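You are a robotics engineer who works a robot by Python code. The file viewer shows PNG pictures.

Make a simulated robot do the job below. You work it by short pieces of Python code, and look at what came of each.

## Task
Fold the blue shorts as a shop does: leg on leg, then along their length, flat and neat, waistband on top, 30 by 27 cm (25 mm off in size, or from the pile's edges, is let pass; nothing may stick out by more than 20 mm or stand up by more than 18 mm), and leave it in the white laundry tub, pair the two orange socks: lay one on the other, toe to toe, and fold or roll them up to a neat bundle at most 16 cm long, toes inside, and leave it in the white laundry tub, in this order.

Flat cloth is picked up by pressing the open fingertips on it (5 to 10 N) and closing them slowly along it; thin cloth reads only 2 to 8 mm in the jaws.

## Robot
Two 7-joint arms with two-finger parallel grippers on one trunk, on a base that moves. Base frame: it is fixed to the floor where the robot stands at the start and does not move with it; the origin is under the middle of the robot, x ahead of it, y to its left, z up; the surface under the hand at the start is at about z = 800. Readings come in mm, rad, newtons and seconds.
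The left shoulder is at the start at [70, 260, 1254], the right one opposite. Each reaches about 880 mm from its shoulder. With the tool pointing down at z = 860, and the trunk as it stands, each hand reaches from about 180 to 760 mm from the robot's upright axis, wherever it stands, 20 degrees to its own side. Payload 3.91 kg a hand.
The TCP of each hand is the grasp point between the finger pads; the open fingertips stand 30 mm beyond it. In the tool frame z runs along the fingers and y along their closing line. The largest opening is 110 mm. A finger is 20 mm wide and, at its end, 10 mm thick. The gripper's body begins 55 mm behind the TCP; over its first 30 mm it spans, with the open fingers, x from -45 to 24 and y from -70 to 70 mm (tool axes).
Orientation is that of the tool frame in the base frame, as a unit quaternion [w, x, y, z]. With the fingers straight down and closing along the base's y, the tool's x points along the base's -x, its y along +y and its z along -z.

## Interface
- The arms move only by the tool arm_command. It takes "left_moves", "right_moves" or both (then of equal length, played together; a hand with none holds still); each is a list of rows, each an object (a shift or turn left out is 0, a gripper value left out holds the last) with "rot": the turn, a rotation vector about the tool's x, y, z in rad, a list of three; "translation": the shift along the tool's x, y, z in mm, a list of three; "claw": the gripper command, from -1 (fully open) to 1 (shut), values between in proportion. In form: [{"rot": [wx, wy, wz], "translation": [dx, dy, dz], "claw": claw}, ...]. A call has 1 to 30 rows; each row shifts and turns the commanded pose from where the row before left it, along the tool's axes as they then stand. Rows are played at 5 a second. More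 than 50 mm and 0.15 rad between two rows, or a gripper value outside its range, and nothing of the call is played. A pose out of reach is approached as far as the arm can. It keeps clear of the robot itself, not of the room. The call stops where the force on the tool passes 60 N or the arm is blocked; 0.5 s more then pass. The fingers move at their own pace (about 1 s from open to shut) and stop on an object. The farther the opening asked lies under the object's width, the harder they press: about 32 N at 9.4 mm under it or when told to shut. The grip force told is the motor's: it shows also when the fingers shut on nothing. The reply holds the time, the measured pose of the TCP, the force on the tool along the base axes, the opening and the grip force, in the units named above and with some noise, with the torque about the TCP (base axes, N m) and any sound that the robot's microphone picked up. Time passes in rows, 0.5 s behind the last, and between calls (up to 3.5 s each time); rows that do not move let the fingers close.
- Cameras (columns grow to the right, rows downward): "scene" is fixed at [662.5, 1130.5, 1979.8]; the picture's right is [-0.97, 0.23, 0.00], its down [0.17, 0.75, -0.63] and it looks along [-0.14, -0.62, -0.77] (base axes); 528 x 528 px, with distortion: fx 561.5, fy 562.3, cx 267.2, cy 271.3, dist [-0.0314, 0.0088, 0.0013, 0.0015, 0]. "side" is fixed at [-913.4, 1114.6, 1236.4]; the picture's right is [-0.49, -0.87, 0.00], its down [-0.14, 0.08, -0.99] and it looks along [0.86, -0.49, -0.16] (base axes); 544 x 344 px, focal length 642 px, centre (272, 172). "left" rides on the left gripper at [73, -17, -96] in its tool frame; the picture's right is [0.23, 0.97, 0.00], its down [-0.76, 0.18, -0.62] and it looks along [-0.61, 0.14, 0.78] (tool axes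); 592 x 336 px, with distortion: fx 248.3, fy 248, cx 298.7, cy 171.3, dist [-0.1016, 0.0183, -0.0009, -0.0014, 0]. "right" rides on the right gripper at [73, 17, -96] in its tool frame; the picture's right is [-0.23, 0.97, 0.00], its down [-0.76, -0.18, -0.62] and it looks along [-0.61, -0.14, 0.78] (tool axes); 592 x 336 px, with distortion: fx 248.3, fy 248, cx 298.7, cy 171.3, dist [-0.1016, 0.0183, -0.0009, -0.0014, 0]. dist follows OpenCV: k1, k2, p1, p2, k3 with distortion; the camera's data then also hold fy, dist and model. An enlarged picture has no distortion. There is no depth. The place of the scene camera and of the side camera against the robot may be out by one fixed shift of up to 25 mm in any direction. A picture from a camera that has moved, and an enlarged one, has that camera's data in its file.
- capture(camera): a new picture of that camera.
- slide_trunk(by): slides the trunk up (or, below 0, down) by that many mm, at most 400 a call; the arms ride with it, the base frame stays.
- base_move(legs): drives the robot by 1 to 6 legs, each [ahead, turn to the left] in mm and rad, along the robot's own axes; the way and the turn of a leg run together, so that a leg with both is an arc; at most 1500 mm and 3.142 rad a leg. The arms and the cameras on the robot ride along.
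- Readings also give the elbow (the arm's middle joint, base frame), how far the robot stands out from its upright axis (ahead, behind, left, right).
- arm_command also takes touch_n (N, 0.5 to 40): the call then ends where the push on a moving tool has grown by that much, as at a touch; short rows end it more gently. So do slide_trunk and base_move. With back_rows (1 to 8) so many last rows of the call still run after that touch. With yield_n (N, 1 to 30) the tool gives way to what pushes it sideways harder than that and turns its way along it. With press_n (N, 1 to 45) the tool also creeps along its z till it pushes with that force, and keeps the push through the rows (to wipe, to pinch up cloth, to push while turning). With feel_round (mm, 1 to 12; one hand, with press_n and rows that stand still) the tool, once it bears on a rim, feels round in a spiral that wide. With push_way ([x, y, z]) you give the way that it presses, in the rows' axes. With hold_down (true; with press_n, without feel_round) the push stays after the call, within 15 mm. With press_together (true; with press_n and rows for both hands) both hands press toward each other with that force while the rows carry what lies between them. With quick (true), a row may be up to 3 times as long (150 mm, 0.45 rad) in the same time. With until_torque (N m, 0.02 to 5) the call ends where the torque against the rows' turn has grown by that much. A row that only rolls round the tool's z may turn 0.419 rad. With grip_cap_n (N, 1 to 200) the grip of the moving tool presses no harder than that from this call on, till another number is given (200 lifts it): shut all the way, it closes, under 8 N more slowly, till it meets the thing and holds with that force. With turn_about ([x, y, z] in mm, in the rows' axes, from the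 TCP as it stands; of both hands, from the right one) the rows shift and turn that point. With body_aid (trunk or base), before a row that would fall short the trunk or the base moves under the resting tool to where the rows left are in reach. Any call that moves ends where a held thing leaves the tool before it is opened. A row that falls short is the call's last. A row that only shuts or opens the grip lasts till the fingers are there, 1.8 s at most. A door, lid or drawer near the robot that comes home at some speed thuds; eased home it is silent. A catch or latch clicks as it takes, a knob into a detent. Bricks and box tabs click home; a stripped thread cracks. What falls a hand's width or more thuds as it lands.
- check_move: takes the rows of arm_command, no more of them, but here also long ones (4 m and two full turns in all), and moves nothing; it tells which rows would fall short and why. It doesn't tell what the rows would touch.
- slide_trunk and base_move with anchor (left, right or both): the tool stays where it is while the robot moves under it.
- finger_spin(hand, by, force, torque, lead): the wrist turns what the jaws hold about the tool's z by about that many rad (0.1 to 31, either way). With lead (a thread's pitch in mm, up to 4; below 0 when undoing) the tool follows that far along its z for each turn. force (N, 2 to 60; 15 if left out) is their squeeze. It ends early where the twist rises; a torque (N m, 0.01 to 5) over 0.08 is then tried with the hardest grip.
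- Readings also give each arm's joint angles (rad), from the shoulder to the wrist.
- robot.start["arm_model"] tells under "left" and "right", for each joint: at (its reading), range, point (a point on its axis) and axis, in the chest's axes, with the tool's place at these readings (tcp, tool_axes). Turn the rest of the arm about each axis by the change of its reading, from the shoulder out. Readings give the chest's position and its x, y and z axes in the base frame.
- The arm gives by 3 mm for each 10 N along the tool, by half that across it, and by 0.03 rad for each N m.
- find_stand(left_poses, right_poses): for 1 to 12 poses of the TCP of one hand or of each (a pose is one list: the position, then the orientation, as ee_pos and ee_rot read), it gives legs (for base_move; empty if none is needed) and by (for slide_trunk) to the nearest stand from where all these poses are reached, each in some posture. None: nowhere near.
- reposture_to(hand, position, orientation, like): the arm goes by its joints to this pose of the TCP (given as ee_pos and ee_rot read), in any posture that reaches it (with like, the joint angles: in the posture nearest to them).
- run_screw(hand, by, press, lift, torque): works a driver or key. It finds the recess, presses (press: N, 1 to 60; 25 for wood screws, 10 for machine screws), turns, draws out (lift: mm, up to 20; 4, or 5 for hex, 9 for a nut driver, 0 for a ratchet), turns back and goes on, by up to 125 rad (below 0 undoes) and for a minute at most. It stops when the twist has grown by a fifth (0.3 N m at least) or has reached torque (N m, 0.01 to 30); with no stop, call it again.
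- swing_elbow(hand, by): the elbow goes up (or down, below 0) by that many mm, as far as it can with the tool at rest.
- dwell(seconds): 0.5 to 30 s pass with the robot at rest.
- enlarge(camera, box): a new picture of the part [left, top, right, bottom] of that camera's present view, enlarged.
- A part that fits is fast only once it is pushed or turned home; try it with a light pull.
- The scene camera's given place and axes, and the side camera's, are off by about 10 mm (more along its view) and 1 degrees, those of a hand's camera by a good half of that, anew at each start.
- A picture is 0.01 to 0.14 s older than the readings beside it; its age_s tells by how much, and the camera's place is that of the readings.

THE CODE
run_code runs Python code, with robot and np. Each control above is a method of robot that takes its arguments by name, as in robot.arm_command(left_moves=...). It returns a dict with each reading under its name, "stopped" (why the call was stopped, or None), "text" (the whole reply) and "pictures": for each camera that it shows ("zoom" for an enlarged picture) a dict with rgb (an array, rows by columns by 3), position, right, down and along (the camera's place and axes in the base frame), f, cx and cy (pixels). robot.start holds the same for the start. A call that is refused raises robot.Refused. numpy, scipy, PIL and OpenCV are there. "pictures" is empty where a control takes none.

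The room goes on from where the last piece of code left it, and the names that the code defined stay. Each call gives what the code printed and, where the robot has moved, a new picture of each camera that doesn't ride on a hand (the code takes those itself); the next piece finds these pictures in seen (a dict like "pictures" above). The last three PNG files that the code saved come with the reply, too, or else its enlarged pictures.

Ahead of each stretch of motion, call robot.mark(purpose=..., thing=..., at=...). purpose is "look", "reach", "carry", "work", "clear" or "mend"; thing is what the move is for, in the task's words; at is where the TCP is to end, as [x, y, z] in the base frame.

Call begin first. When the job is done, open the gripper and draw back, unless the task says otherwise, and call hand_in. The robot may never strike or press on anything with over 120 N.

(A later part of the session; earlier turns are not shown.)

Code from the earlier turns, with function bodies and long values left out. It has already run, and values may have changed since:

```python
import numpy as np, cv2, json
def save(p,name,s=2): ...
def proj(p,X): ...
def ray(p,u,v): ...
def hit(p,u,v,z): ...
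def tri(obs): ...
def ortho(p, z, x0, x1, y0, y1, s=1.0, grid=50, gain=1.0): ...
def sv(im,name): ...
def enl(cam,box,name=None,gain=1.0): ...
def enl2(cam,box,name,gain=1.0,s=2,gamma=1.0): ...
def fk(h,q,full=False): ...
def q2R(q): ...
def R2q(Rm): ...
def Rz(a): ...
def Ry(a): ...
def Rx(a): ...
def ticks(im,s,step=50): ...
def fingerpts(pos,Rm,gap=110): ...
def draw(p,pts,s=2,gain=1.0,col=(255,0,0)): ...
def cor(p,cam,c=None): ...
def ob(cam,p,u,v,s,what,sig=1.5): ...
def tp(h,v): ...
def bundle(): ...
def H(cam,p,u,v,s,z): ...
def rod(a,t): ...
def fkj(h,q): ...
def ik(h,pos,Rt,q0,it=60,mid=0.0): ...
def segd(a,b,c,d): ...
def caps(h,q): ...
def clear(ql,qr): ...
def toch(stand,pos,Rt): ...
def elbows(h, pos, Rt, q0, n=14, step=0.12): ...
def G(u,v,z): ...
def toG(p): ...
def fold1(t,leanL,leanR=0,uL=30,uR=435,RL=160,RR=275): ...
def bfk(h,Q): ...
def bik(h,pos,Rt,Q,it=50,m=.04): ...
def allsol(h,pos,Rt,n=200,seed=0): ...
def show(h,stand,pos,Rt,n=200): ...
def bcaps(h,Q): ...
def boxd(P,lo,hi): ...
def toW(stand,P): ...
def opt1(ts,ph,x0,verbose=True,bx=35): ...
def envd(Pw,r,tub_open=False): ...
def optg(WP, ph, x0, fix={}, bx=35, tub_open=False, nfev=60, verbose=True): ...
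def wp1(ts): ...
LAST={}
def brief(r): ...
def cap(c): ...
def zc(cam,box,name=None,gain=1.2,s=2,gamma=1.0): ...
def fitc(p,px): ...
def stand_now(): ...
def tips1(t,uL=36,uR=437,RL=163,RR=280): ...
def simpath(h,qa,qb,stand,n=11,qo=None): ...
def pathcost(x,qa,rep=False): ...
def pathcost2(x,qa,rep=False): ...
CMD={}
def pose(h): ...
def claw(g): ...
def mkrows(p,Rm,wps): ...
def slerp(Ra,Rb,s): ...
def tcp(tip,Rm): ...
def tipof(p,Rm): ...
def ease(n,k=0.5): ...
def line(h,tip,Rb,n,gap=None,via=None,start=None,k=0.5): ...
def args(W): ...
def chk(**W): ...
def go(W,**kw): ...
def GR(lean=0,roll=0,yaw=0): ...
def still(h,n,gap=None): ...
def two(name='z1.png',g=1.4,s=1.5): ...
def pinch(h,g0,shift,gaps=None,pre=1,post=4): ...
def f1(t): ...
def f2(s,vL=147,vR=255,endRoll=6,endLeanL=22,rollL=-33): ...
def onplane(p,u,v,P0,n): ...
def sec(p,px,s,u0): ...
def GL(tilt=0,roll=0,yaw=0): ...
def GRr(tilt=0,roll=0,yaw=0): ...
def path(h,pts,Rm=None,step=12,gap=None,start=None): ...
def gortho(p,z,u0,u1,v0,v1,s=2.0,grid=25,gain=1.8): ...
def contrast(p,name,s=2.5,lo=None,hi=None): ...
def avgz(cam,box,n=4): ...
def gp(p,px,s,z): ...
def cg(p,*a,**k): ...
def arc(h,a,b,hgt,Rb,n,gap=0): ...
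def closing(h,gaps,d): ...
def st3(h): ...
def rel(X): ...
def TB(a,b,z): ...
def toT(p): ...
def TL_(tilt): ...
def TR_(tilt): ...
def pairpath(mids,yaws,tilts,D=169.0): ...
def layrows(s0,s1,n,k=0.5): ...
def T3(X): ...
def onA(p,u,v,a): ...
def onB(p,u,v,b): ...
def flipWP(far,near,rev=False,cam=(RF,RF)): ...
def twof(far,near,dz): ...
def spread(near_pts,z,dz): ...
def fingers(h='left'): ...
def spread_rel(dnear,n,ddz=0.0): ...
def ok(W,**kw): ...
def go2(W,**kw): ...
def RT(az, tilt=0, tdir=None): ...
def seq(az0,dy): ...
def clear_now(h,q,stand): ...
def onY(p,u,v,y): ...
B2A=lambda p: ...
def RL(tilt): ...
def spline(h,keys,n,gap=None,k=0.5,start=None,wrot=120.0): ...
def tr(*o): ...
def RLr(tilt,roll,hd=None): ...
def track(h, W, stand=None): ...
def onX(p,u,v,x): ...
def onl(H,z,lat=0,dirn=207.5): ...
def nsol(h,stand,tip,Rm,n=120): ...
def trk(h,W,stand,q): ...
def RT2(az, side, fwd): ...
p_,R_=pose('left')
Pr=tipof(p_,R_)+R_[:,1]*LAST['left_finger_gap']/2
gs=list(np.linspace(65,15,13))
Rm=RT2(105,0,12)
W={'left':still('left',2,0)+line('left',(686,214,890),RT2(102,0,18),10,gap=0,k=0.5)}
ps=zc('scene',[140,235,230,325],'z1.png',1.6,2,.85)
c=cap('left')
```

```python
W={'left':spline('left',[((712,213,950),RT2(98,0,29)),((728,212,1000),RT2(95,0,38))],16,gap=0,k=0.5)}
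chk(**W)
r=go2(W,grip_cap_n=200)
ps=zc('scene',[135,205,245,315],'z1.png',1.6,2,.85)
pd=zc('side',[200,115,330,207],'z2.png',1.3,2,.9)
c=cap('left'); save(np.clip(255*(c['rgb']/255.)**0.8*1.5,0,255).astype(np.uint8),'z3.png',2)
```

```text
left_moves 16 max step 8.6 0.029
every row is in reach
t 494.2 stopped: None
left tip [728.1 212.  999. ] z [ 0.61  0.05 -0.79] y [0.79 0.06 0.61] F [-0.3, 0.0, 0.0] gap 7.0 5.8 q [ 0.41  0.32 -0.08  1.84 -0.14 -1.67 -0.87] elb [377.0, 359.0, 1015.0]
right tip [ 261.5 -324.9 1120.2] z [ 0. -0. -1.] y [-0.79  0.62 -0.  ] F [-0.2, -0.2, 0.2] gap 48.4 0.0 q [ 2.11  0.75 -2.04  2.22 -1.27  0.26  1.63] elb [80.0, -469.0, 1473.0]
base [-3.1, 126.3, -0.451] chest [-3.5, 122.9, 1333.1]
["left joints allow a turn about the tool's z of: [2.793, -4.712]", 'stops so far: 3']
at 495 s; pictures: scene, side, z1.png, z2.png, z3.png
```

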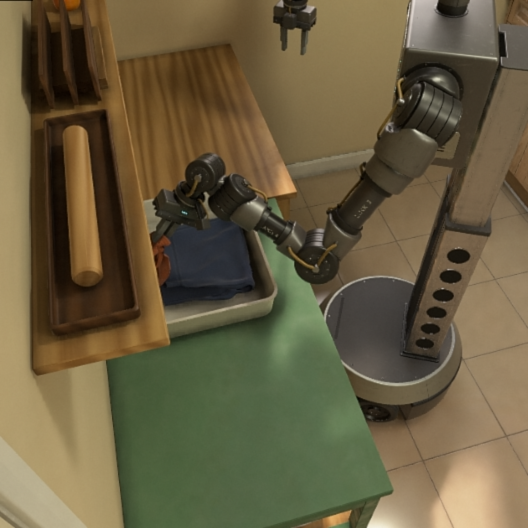

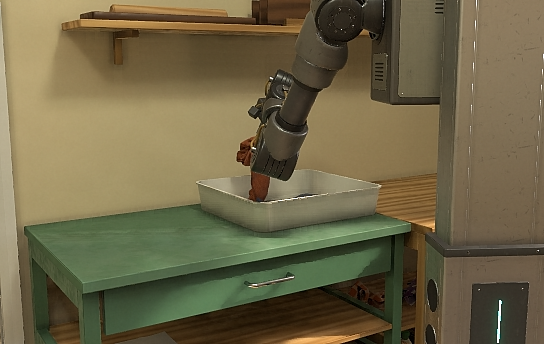

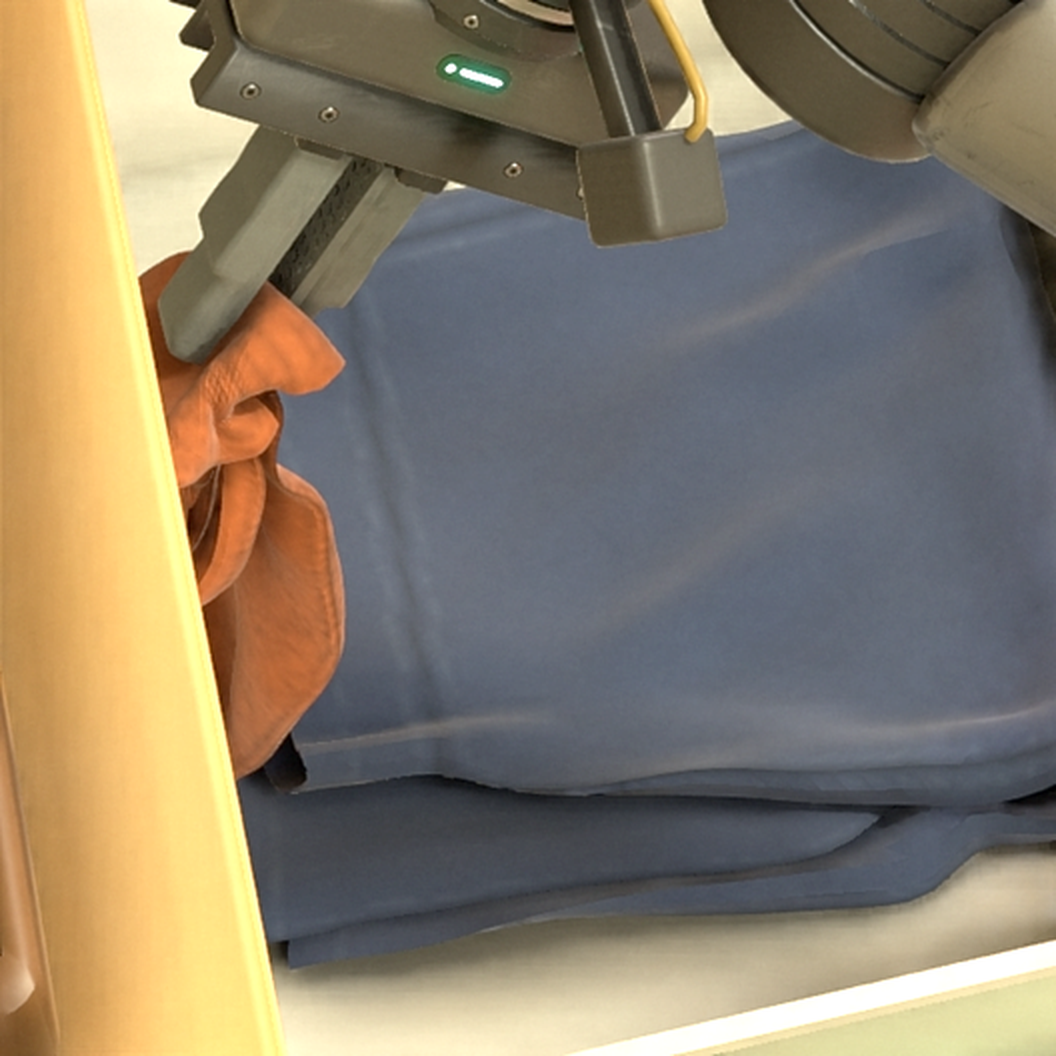

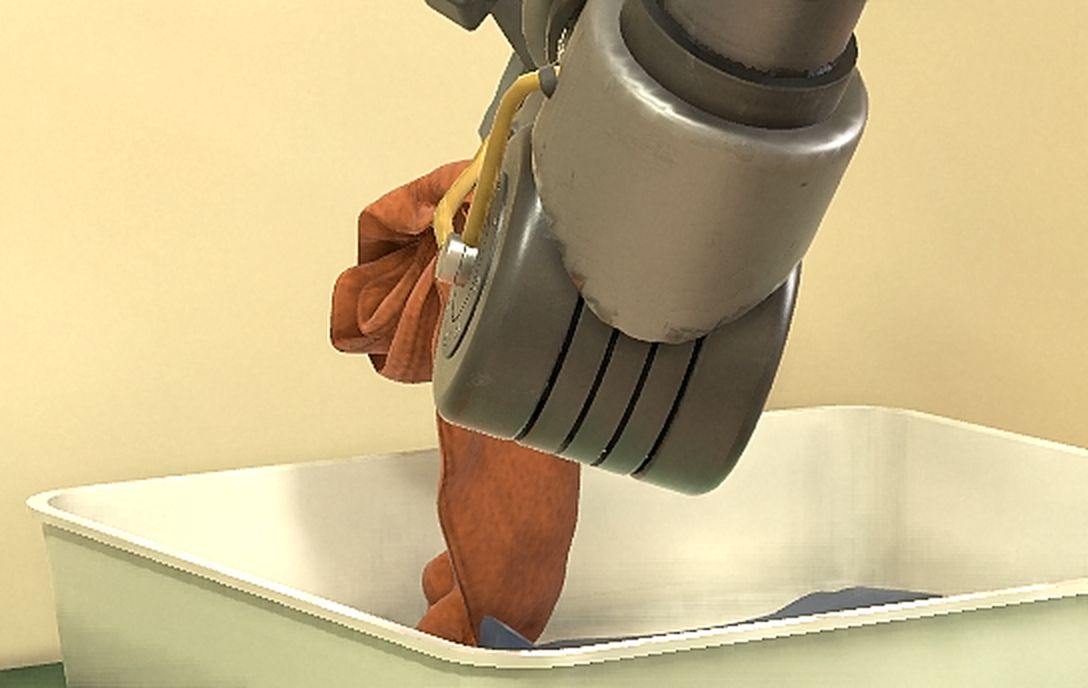

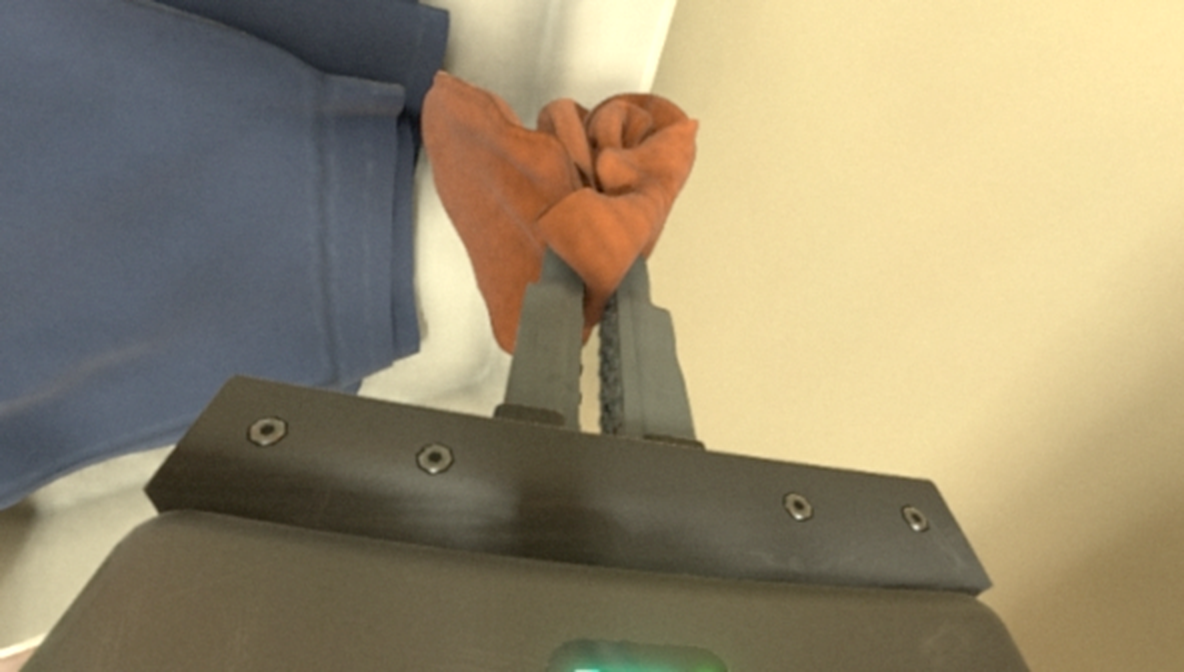

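```python
pd2=zc('side',[235,130,295,207],'z2.png',1.5,2,.85)
z=zc('left',[170,10,380,200],'z3.png',1.5,2,.8)
print(pd2['rgb'].shape,z['rgb'].shape)
print('heel',tr((ps,343,625),(c,440,73)))
for u,v in [(332,330),(420,383),(440,500),(578,490),(425,575),(420,625)]:
    print((u,v),np.round(onY(pd,u/2,v/2,245)),np.round(onY(pd,u/2,v/2,170)))
```

```text
(344, 544, 3) (335, 592, 3)
heel (array([709., 244., 922.]), [1.3, 1.3])
(332, 330) [800. 245. 946.] [949. 170. 921.]
(420, 383) [724. 245. 935.] [867. 170. 909.]
(440, 500) [708. 245. 891.] [849. 170. 862.]
(578, 490) [600. 245. 912.] [731. 170. 884.]
(425, 575) [721. 245. 859.] [863. 170. 827.]
(420, 625) [725. 245. 838.] [868. 170. 804.]
at 495 s; pictures: z2.png, z3.png
```

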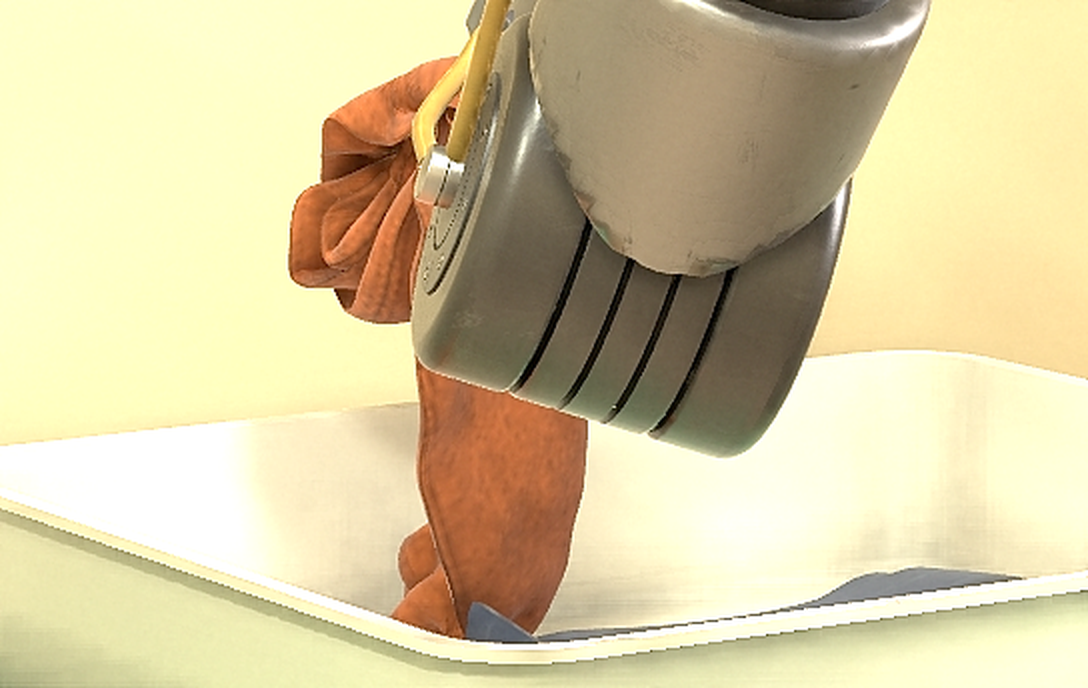

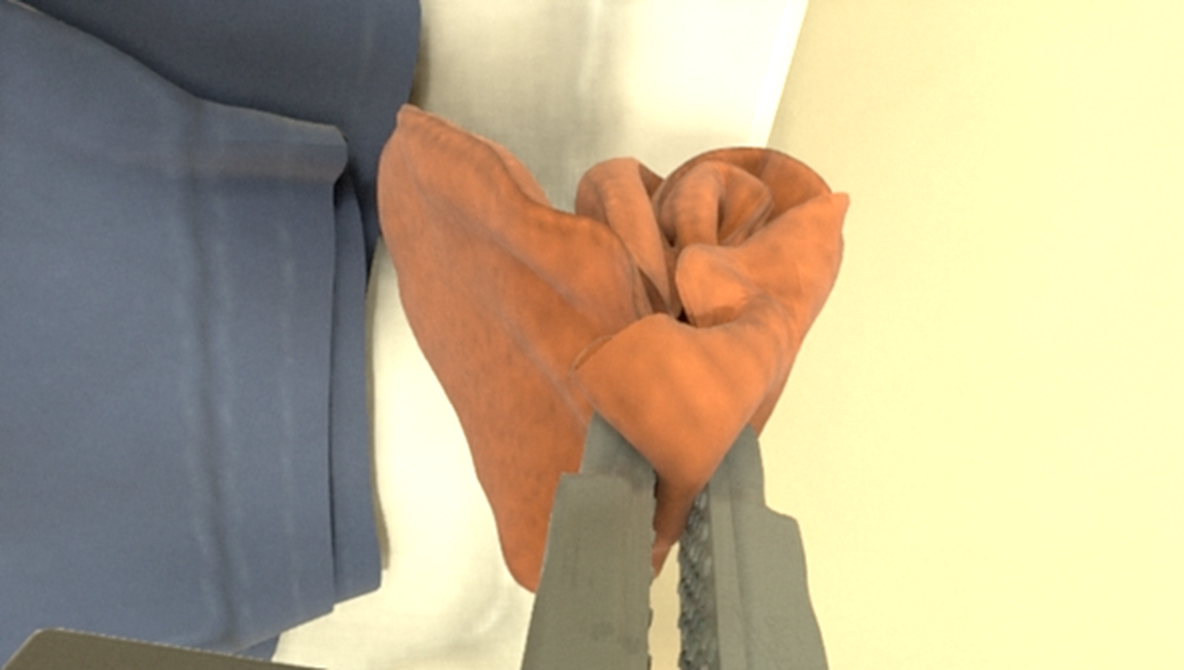

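```python
for az in (85,80,75):
    W={'left':line('left',(735,208,1050),RT2(az,0,43),10,gap=0,k=0.5)}
    print(az,ok(W)); q=track('left',W['left'])[-1]; print(np.round(q,2),clear_now('left',q,stand_now()))
W={'left':line('left',(735,208,1050),RT2(78,0,43),10,gap=0,k=0.5)}
r=go2(W)
ps=zc('scene',[135,205,245,315],'z1.png',1.6,2,.85)
pd=zc('side',[200,105,330,207],'z2.png',1.3,2,.9)
c=cap('left'); save(np.clip(255*(c['rgb']/255.)**0.8*1.5,0,255).astype(np.uint8),'z3.png',2)
```

```text
85 True
[ 0.43  0.2   0.12  1.94 -0.21 -1.66 -1.16] (array([467., 442., 422., 406., 396., 393., 396., 404., 359., 314., 269.,
       225., 180., 112., 123., 178., 102., 139., 181., 156.]), array([[ 172.,  327., 1333.],
       [ 223.,  327., 1232.],
       [ 253.,  326., 1188.],
       [ 282.,  324., 1143.],
       [ 312.,  322., 1099.],
       [ 341.,  321., 1054.],
       [ 371.,  319., 1010.],
       [ 371.,  319., 1010.],
       [ 405.,  306., 1040.],
       [ 439.,  294., 1069.],
       [ 473.,  281., 1099.],
       [ 507.,  269., 1128.],
       [ 541.,  256., 1158.],
       [ 586.,  221., 1211.],
       [ 626.,  218., 1167.],
       [ 626.,  210., 1105.],
       [ 687.,  204., 1163.],
       [ 653.,  288., 1145.],
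       [ 694.,  212., 1094.],
       [ 721.,  209., 1065.]]))
80 True
[ 0.44  0.09  0.26  1.94 -0.24 -1.64 -1.35] (array([467., 446., 427., 413., 405., 403., 407., 415., 368., 322., 276.,
       229., 183., 110., 122., 178., 102., 136., 180., 156.]), array([[ 172.,  327., 1333.],
       [ 220.,  316., 1231.],
       [ 248.,  310., 1186.],
       [ 276.,  304., 1141.],
       [ 304.,  298., 1096.],
       [ 332.,  291., 1052.],
       [ 361.,  285., 1007.],
       [ 361.,  285., 1007.],
       [ 396.,  280., 1036.],
       [ 432.,  275., 1066.],
       [ 468.,  270., 1096.],
       [ 504.,  265., 1126.],
       [ 540.,  259., 1155.],
       [ 587.,  234., 1211.],
       [ 628.,  227., 1167.],
       [ 626.,  219., 1105.],
       [ 687.,  208., 1163.],
       [ 660.,  295., 1145.],
       [ 695.,  215., 1094.],
       [ 722.,  210., 1065.]]))
75 True
[ 0.48 -0.01  0.41  1.94 -0.28 -1.65 -1.55] (array([467., 448., 430., 416., 408., 406., 410., 418., 371., 324., 277.,
       230., 184., 108., 121., 177., 102., 133., 179., 155.]), array([[ 172.,  327., 1333.],
       [ 218.,  304., 1232.],
       [ 246.,  293., 1188.],
       [ 273.,  282., 1144.],
       [ 300.,  271., 1099.],
       [ 328.,  260., 1055.],
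       [ 355.,  249., 1010.],
       [ 355.,  249., 1010.],
       [ 392.,  251., 1039.],
       [ 429.,  254., 1068.],
       [ 466.,  257., 1097.],
       [ 503.,  259., 1125.],
       [ 540.,  262., 1154.],
       [ 590.,  247., 1211.],
       [ 630.,  236., 1167.],
       [ 628.,  229., 1105.],
       [ 687.,  213., 1163.],
       [ 668.,  301., 1145.],
       [ 695.,  219., 1094.],
       [ 722.,  212., 1065.]]))
t 497.8 stopped: None
left tip [ 734.3  207.9 1049. ] z [ 0.66 -0.14 -0.73] y [ 0.72 -0.15  0.68] F [-0.3, -0.2, -0.1] gap 7.0 5.4 q [ 0.46  0.05  0.33  1.94 -0.26 -1.64 -1.44] elb [357.0, 270.0, 1007.0]
right tip [ 261.5 -325.  1120.2] z [ 0. -0. -1.] y [-0.79  0.62 -0.  ] F [-0.2, -0.2, 0.0] gap 48.4 0.0 q [ 2.11  0.75 -2.04  2.22 -1.27  0.26  1.63] elb [80.0, -469.0, 1473.0]
base [-3.1, 126.3, -0.451] chest [-3.5, 122.8, 1333.1]
["left joints allow a turn about the tool's z of: [2.094, -5.236]", 'stops so far: 3']
at 499 s; pictures: scene, side, z1.png, z2.png, z3.png
```

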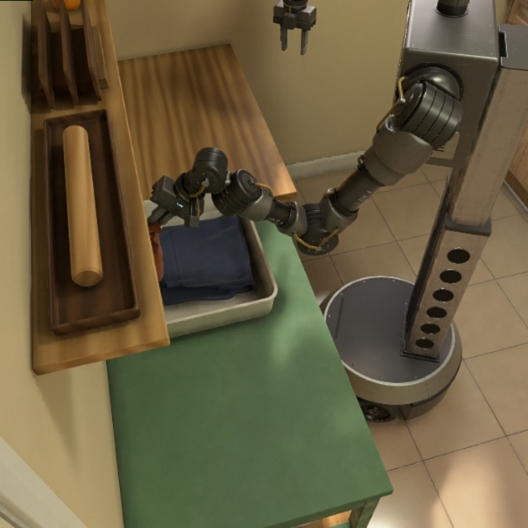

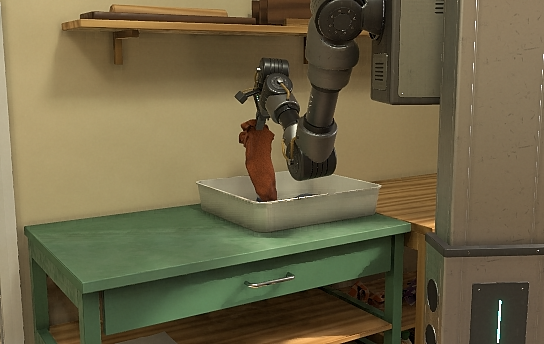

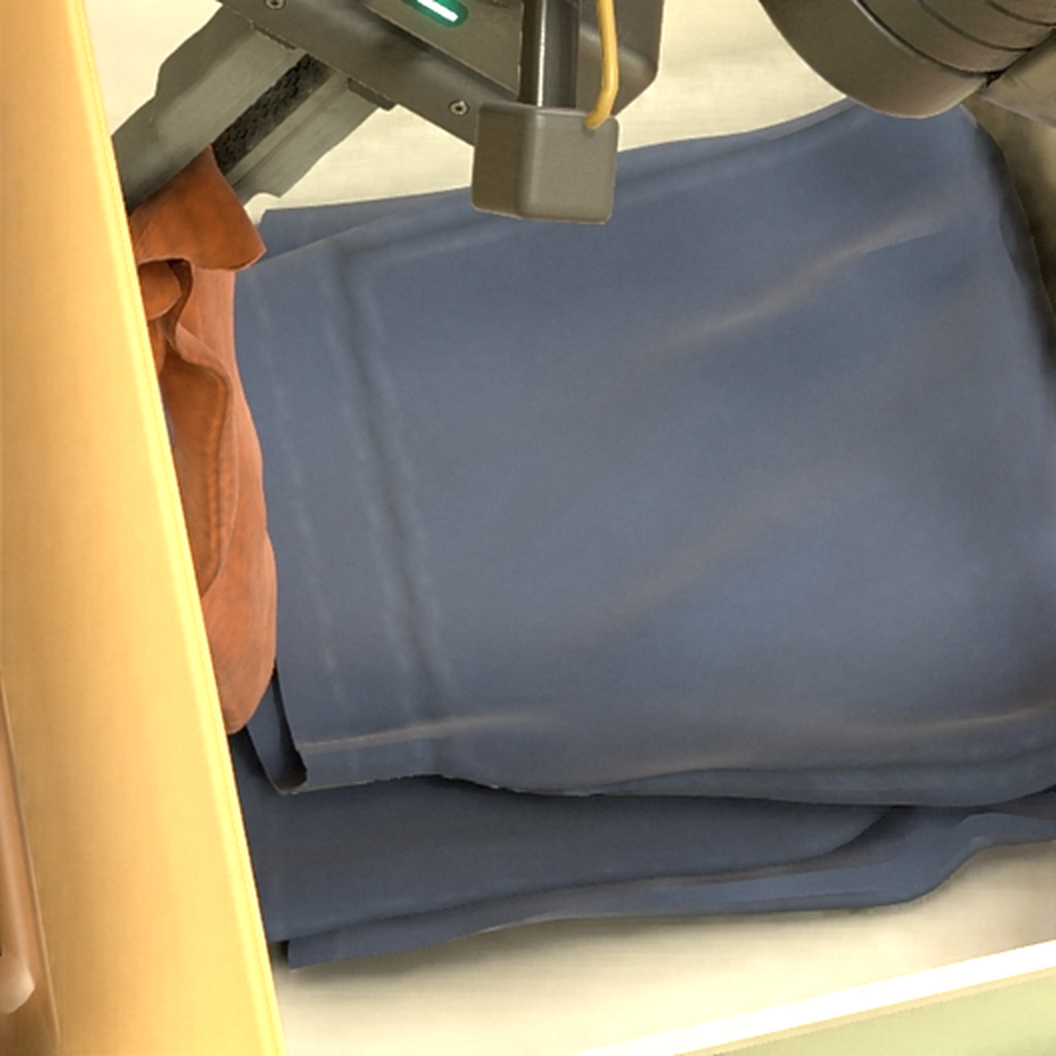

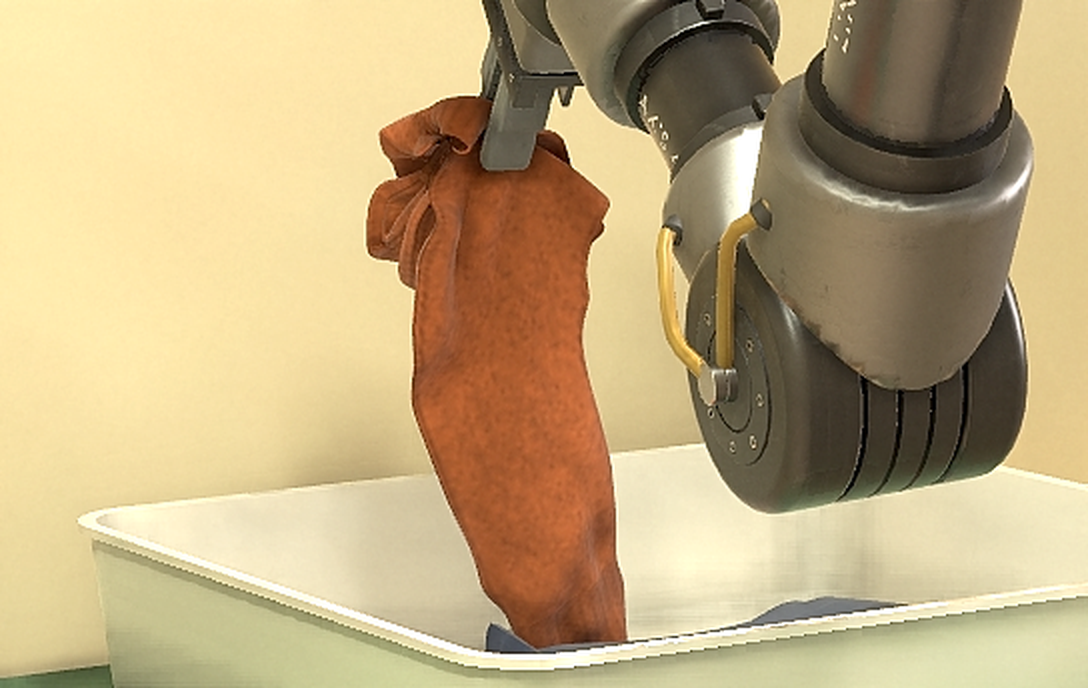

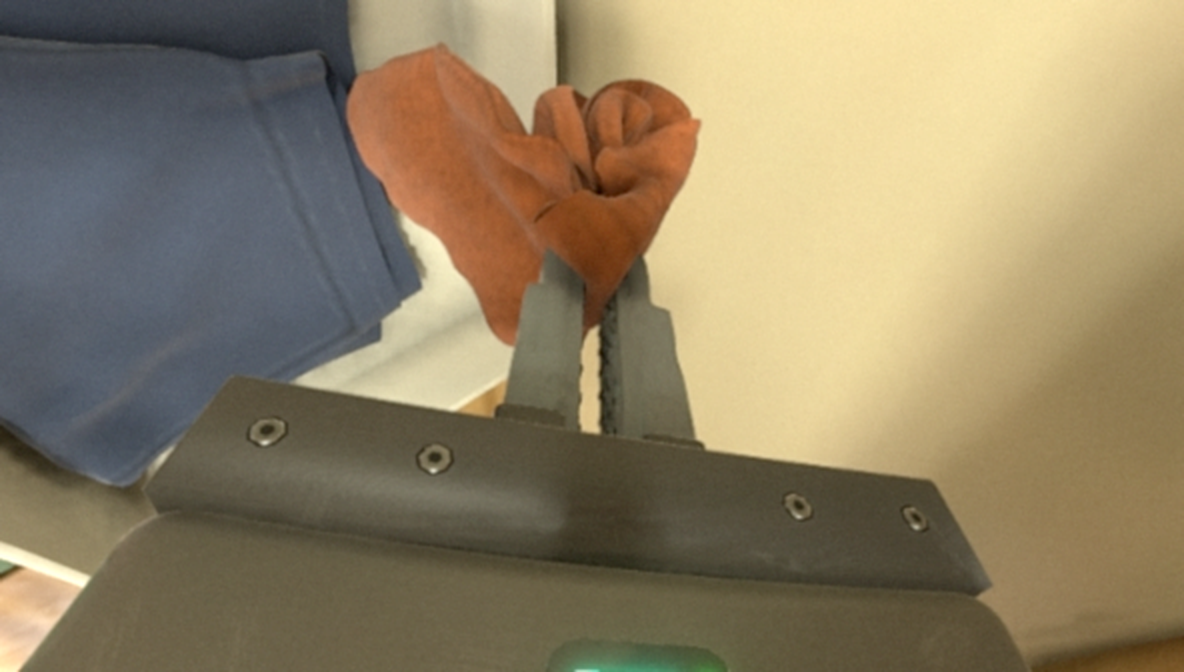

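```python
pz=zc('scene',[145,255,195,305],'z1.png',1.8,2,.85)
pd2=zc('side',[245,175,290,205],'z2.png',1.6,2,.85)
z=zc('left',[130,0,290,150],'z3.png',1.6,2,.8)
print('heel',tr((ps,198,597),(c,440,45),(pd,412,400)))
for u,v in [(412,400),(480,580),(520,635),(626,640),(612,480),(588,290),(608,205),(366,230),(415,288)]:
    print((u,v),np.round(onX(pd,u/2,v/2,745)),np.round(onX(pd,u/2,v/2,765)))
```

```text
heel (array([745., 243., 939.]), [2.8, 2.3, 2.1])
(412, 400) [745. 244. 938.] [765. 233. 934.]
(480, 580) [745. 210. 854.] [765. 200. 850.]
(520, 635) [745. 190. 827.] [765. 179. 822.]
(626, 640) [745. 136. 819.] [765. 124. 814.]
(612, 480) [745. 143. 893.] [765. 131. 889.]
(588, 290) [745. 155. 980.] [765. 144. 977.]
(608, 205) [ 745.  145. 1017.] [ 765.  133. 1015.]
(366, 230) [ 745.  265. 1013.] [ 765.  255. 1011.]
(415, 288) [745. 242. 987.] [765. 231. 984.]
at 499 s; pictures: z1.png, z2.png, z3.png
```

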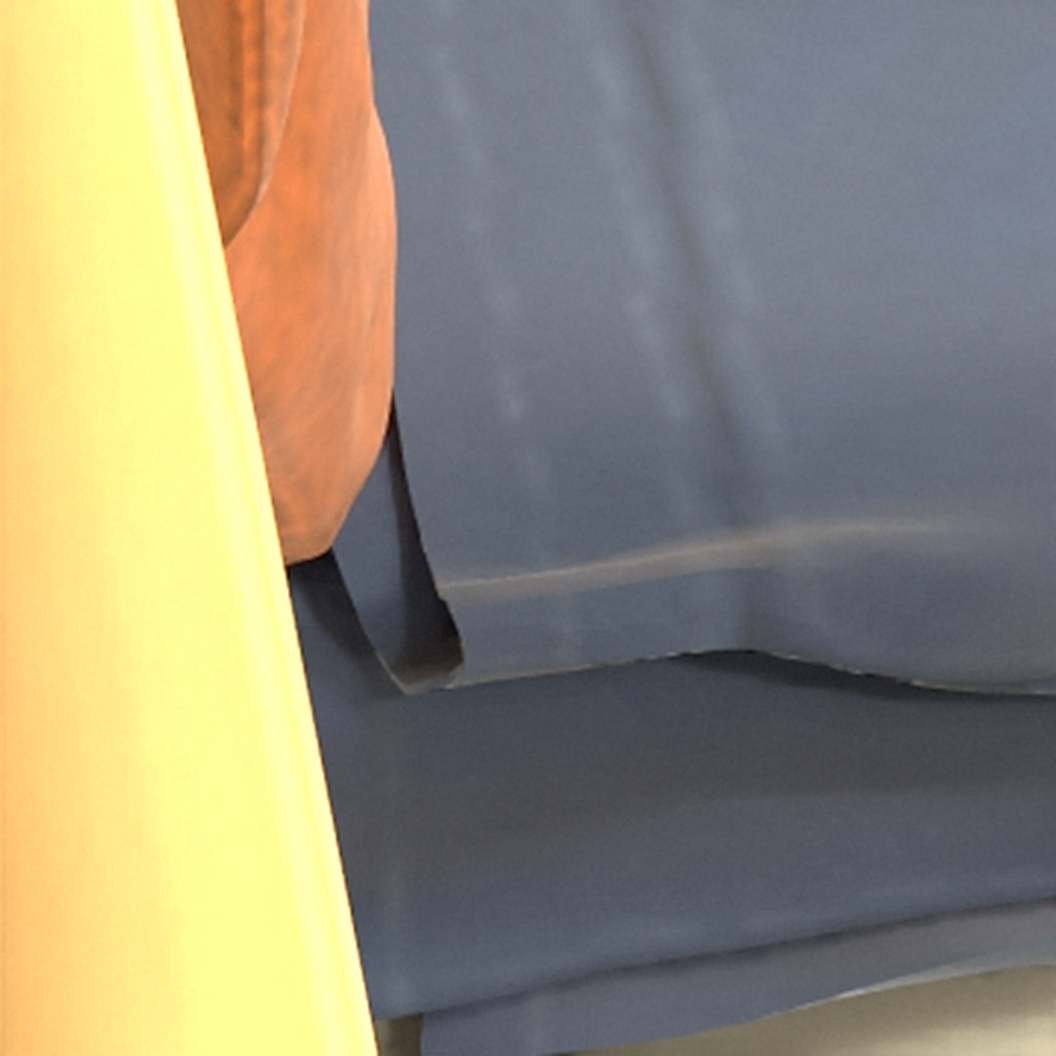

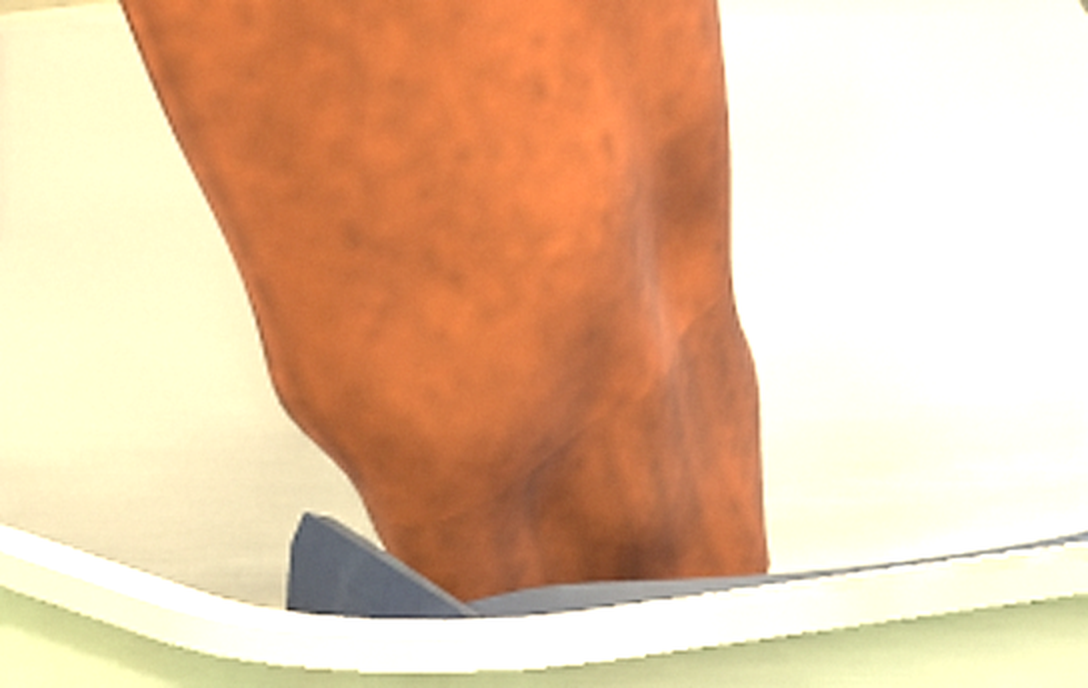

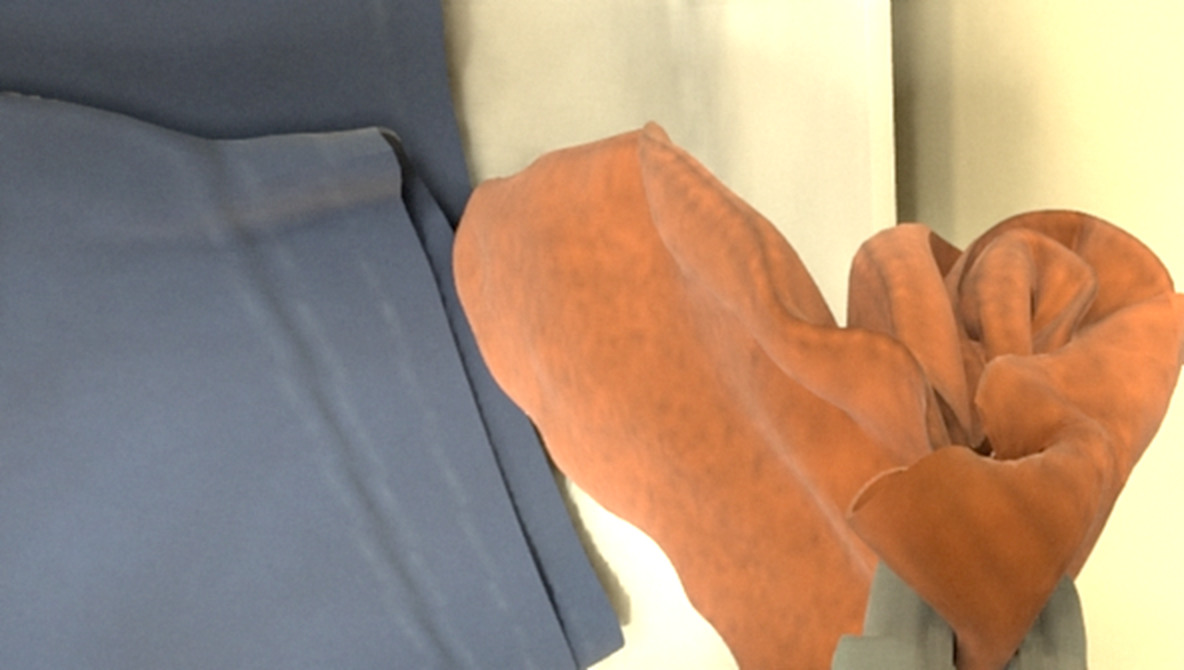

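```python
robot.mark(purpose='mend',thing='orange socks',at=[float(x) for x in tcp((745,218,862),RT(70))])
W={'left':line('left',(731,246,1060),RT2(76,0,43),8,gap=0,via=(735,222,1066),k=0.6)+still('left',0)}
q=track('left',W['left'])[-1]; print(np.round(q,2),clear_now('left',q,stand_now())[0].min())
r=go2(W)
ps=zc('scene',[135,215,245,325],'z1.png',1.6,2,.85)
pd=zc('side',[200,105,330,207],'z2.png',1.3,2,.9)
c=cap('left'); save(np.clip(255*(c['rgb']/255.)**0.8*1.5,0,255).astype(np.uint8),'z3.png',2)
```

```text
[ 0.51 -0.04  0.54  1.98 -0.27 -1.7  -1.69] 93.0
t 500.9 stopped: None
left tip [ 730.7  246.8 1059. ] z [ 0.66 -0.17 -0.73] y [ 0.71 -0.17  0.68] F [-0.3, 0.0, 0.1] gap 7.0 4.9 q [ 0.51 -0.04  0.55  1.98 -0.27 -1.7  -1.69] elb [359.0, 237.0, 1016.0]
right tip [ 261.5 -324.8 1120.3] z [ 0. -0. -1.] y [-0.79  0.62 -0.  ] F [-0.2, -0.1, 0.1] gap 48.4 0.1 q [ 2.11  0.75 -2.04  2.22 -1.27  0.26  1.63] elb [80.0, -469.0, 1473.0]
base [-3.1, 126.3, -0.451] chest [-3.5, 123.1, 1333.1]
["left joints allow a turn about the tool's z of: [1.571, -5.411]", 'stops so far: 3']
at 502 s; pictures: scene, side, z1.png, z2.png, z3.png
```

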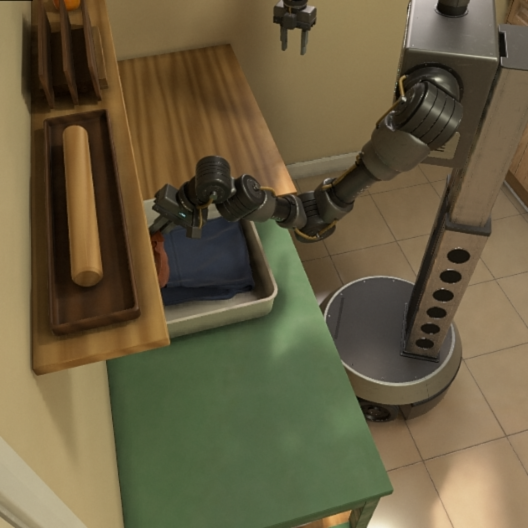

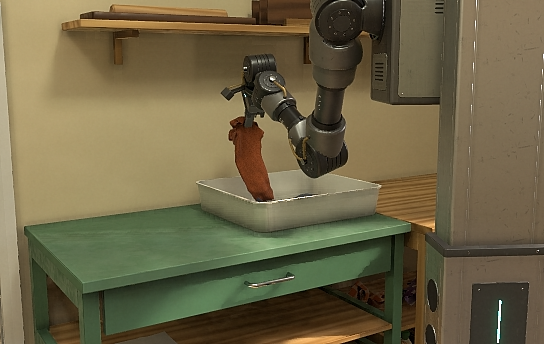

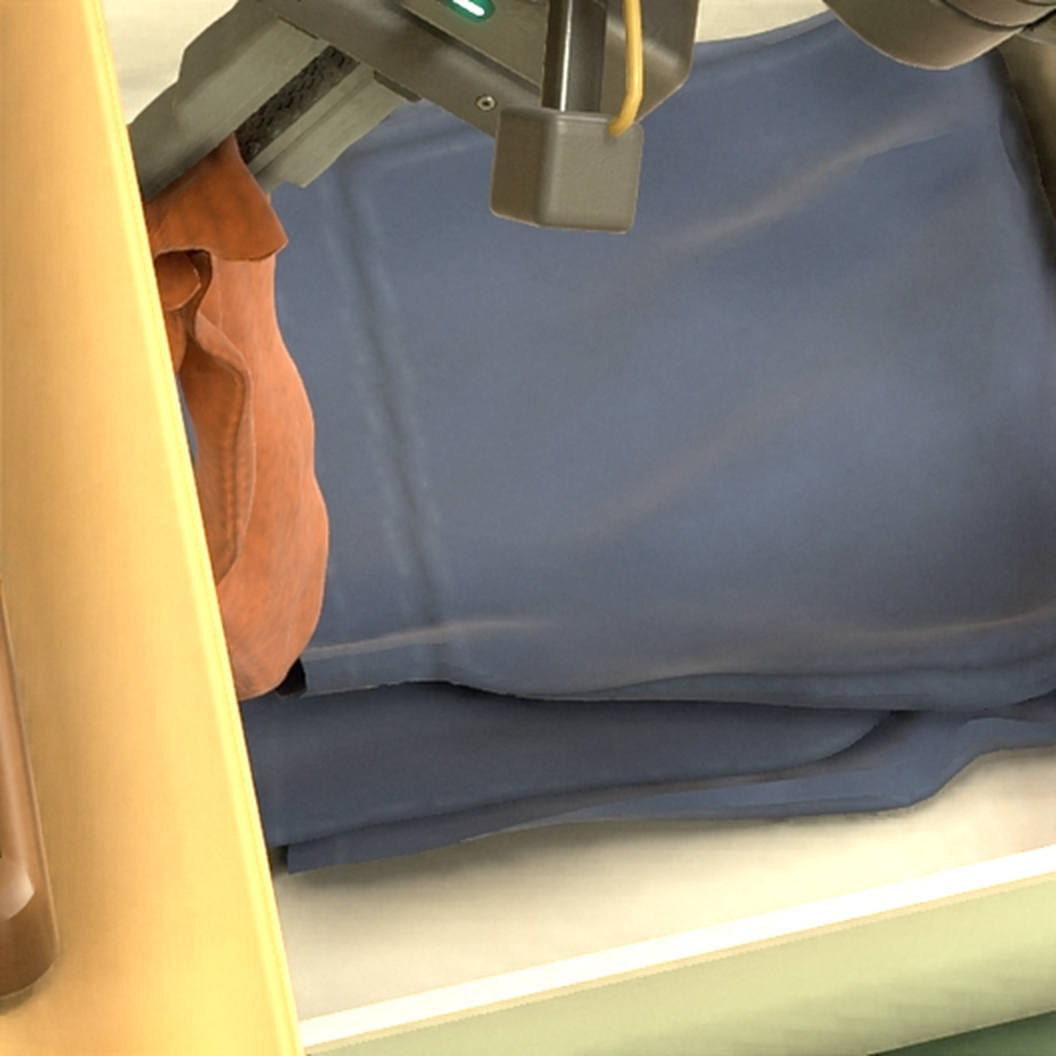

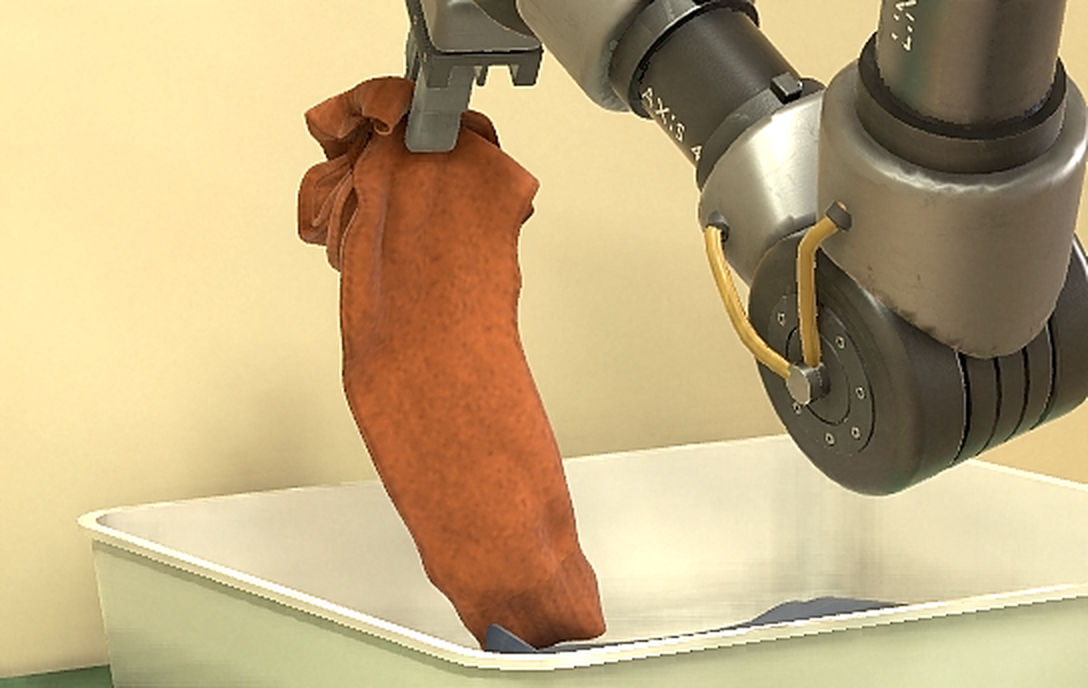

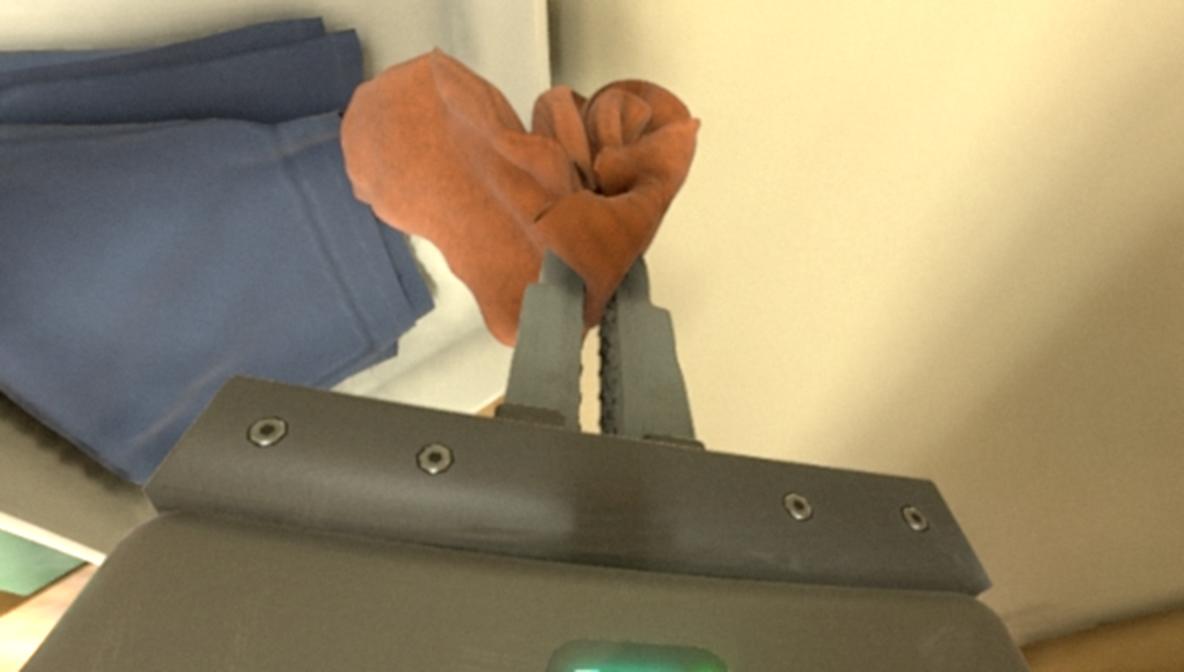

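```python
pz=zc('scene',[145,255,195,305],'z1.png',1.8,2,.85)
pd2=zc('side',[240,175,285,205],'z2.png',1.6,2,.85)
z=zc('left',[130,0,290,150],'z3.png',1.6,2,.8)
print('heel',tr((ps,220,582),(c,437,49),(pd,343,385)))
for u,v in [(343,385),(425,570),(483,645),(605,635),(598,575),(560,450),(538,185)]:
    print((u,v),np.round(onX(pd,u/2,v/2,730)),np.round(onX(pd,u/2,v/2,750)))
for u,v in [(327,530),(320,610),(300,660),(280,688),(243,699)]:
    print((u,v),[np.round(hit(ps,u/2,v/2,zz)[:2]) for zz in (820,840,860)])
for u,v in [(342,130),(345,165),(355,195),(372,208),(357,88)]:
    print((u,v),[np.round(hit(c,u/2,v/2,zz)[:2]) for zz in (820,840,860)])
```

```text
heel (array([741., 278., 949.]), [2.8, 2.2, 2.0])
(343, 385) [730. 285. 949.] [750. 275. 946.]
(425, 570) [730. 246. 865.] [750. 235. 860.]
(483, 645) [730. 217. 828.] [750. 206. 824.]
(605, 635) [730. 155. 826.] [750. 144. 821.]
(598, 575) [730. 159. 854.] [750. 147. 849.]
(560, 450) [730. 178. 912.] [750. 167. 908.]
(538, 185) [ 730.  189. 1030.] [ 750.  178. 1028.]
(327, 530) [array([719., 155.]), array([718., 172.]), array([717., 189.])]
(320, 610) [array([724., 183.]), array([723., 200.]), array([722., 216.])]
(300, 660) [array([731., 200.]), array([730., 216.]), array([729., 232.])]
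(280, 688) [array([738., 208.]), array([736., 224.]), array([735., 240.])]
(243, 699) [array([748., 209.]), array([746., 225.]), array([745., 242.])]
(342, 130) [array([734., 202.]), array([728., 211.]), array([723., 219.])]
(345, 165) [array([729., 179.]), array([724., 190.]), array([719., 200.])]
(355, 195) [array([729., 157.]), array([724., 168.]), array([719., 180.])]
(372, 208) [array([738., 143.]), array([732., 155.]), array([727., 168.])]
(357, 88) [array([750., 224.]), array([743., 232.]), array([737., 239.])]
at 502 s; pictures: z1.png, z2.png, z3.png
```

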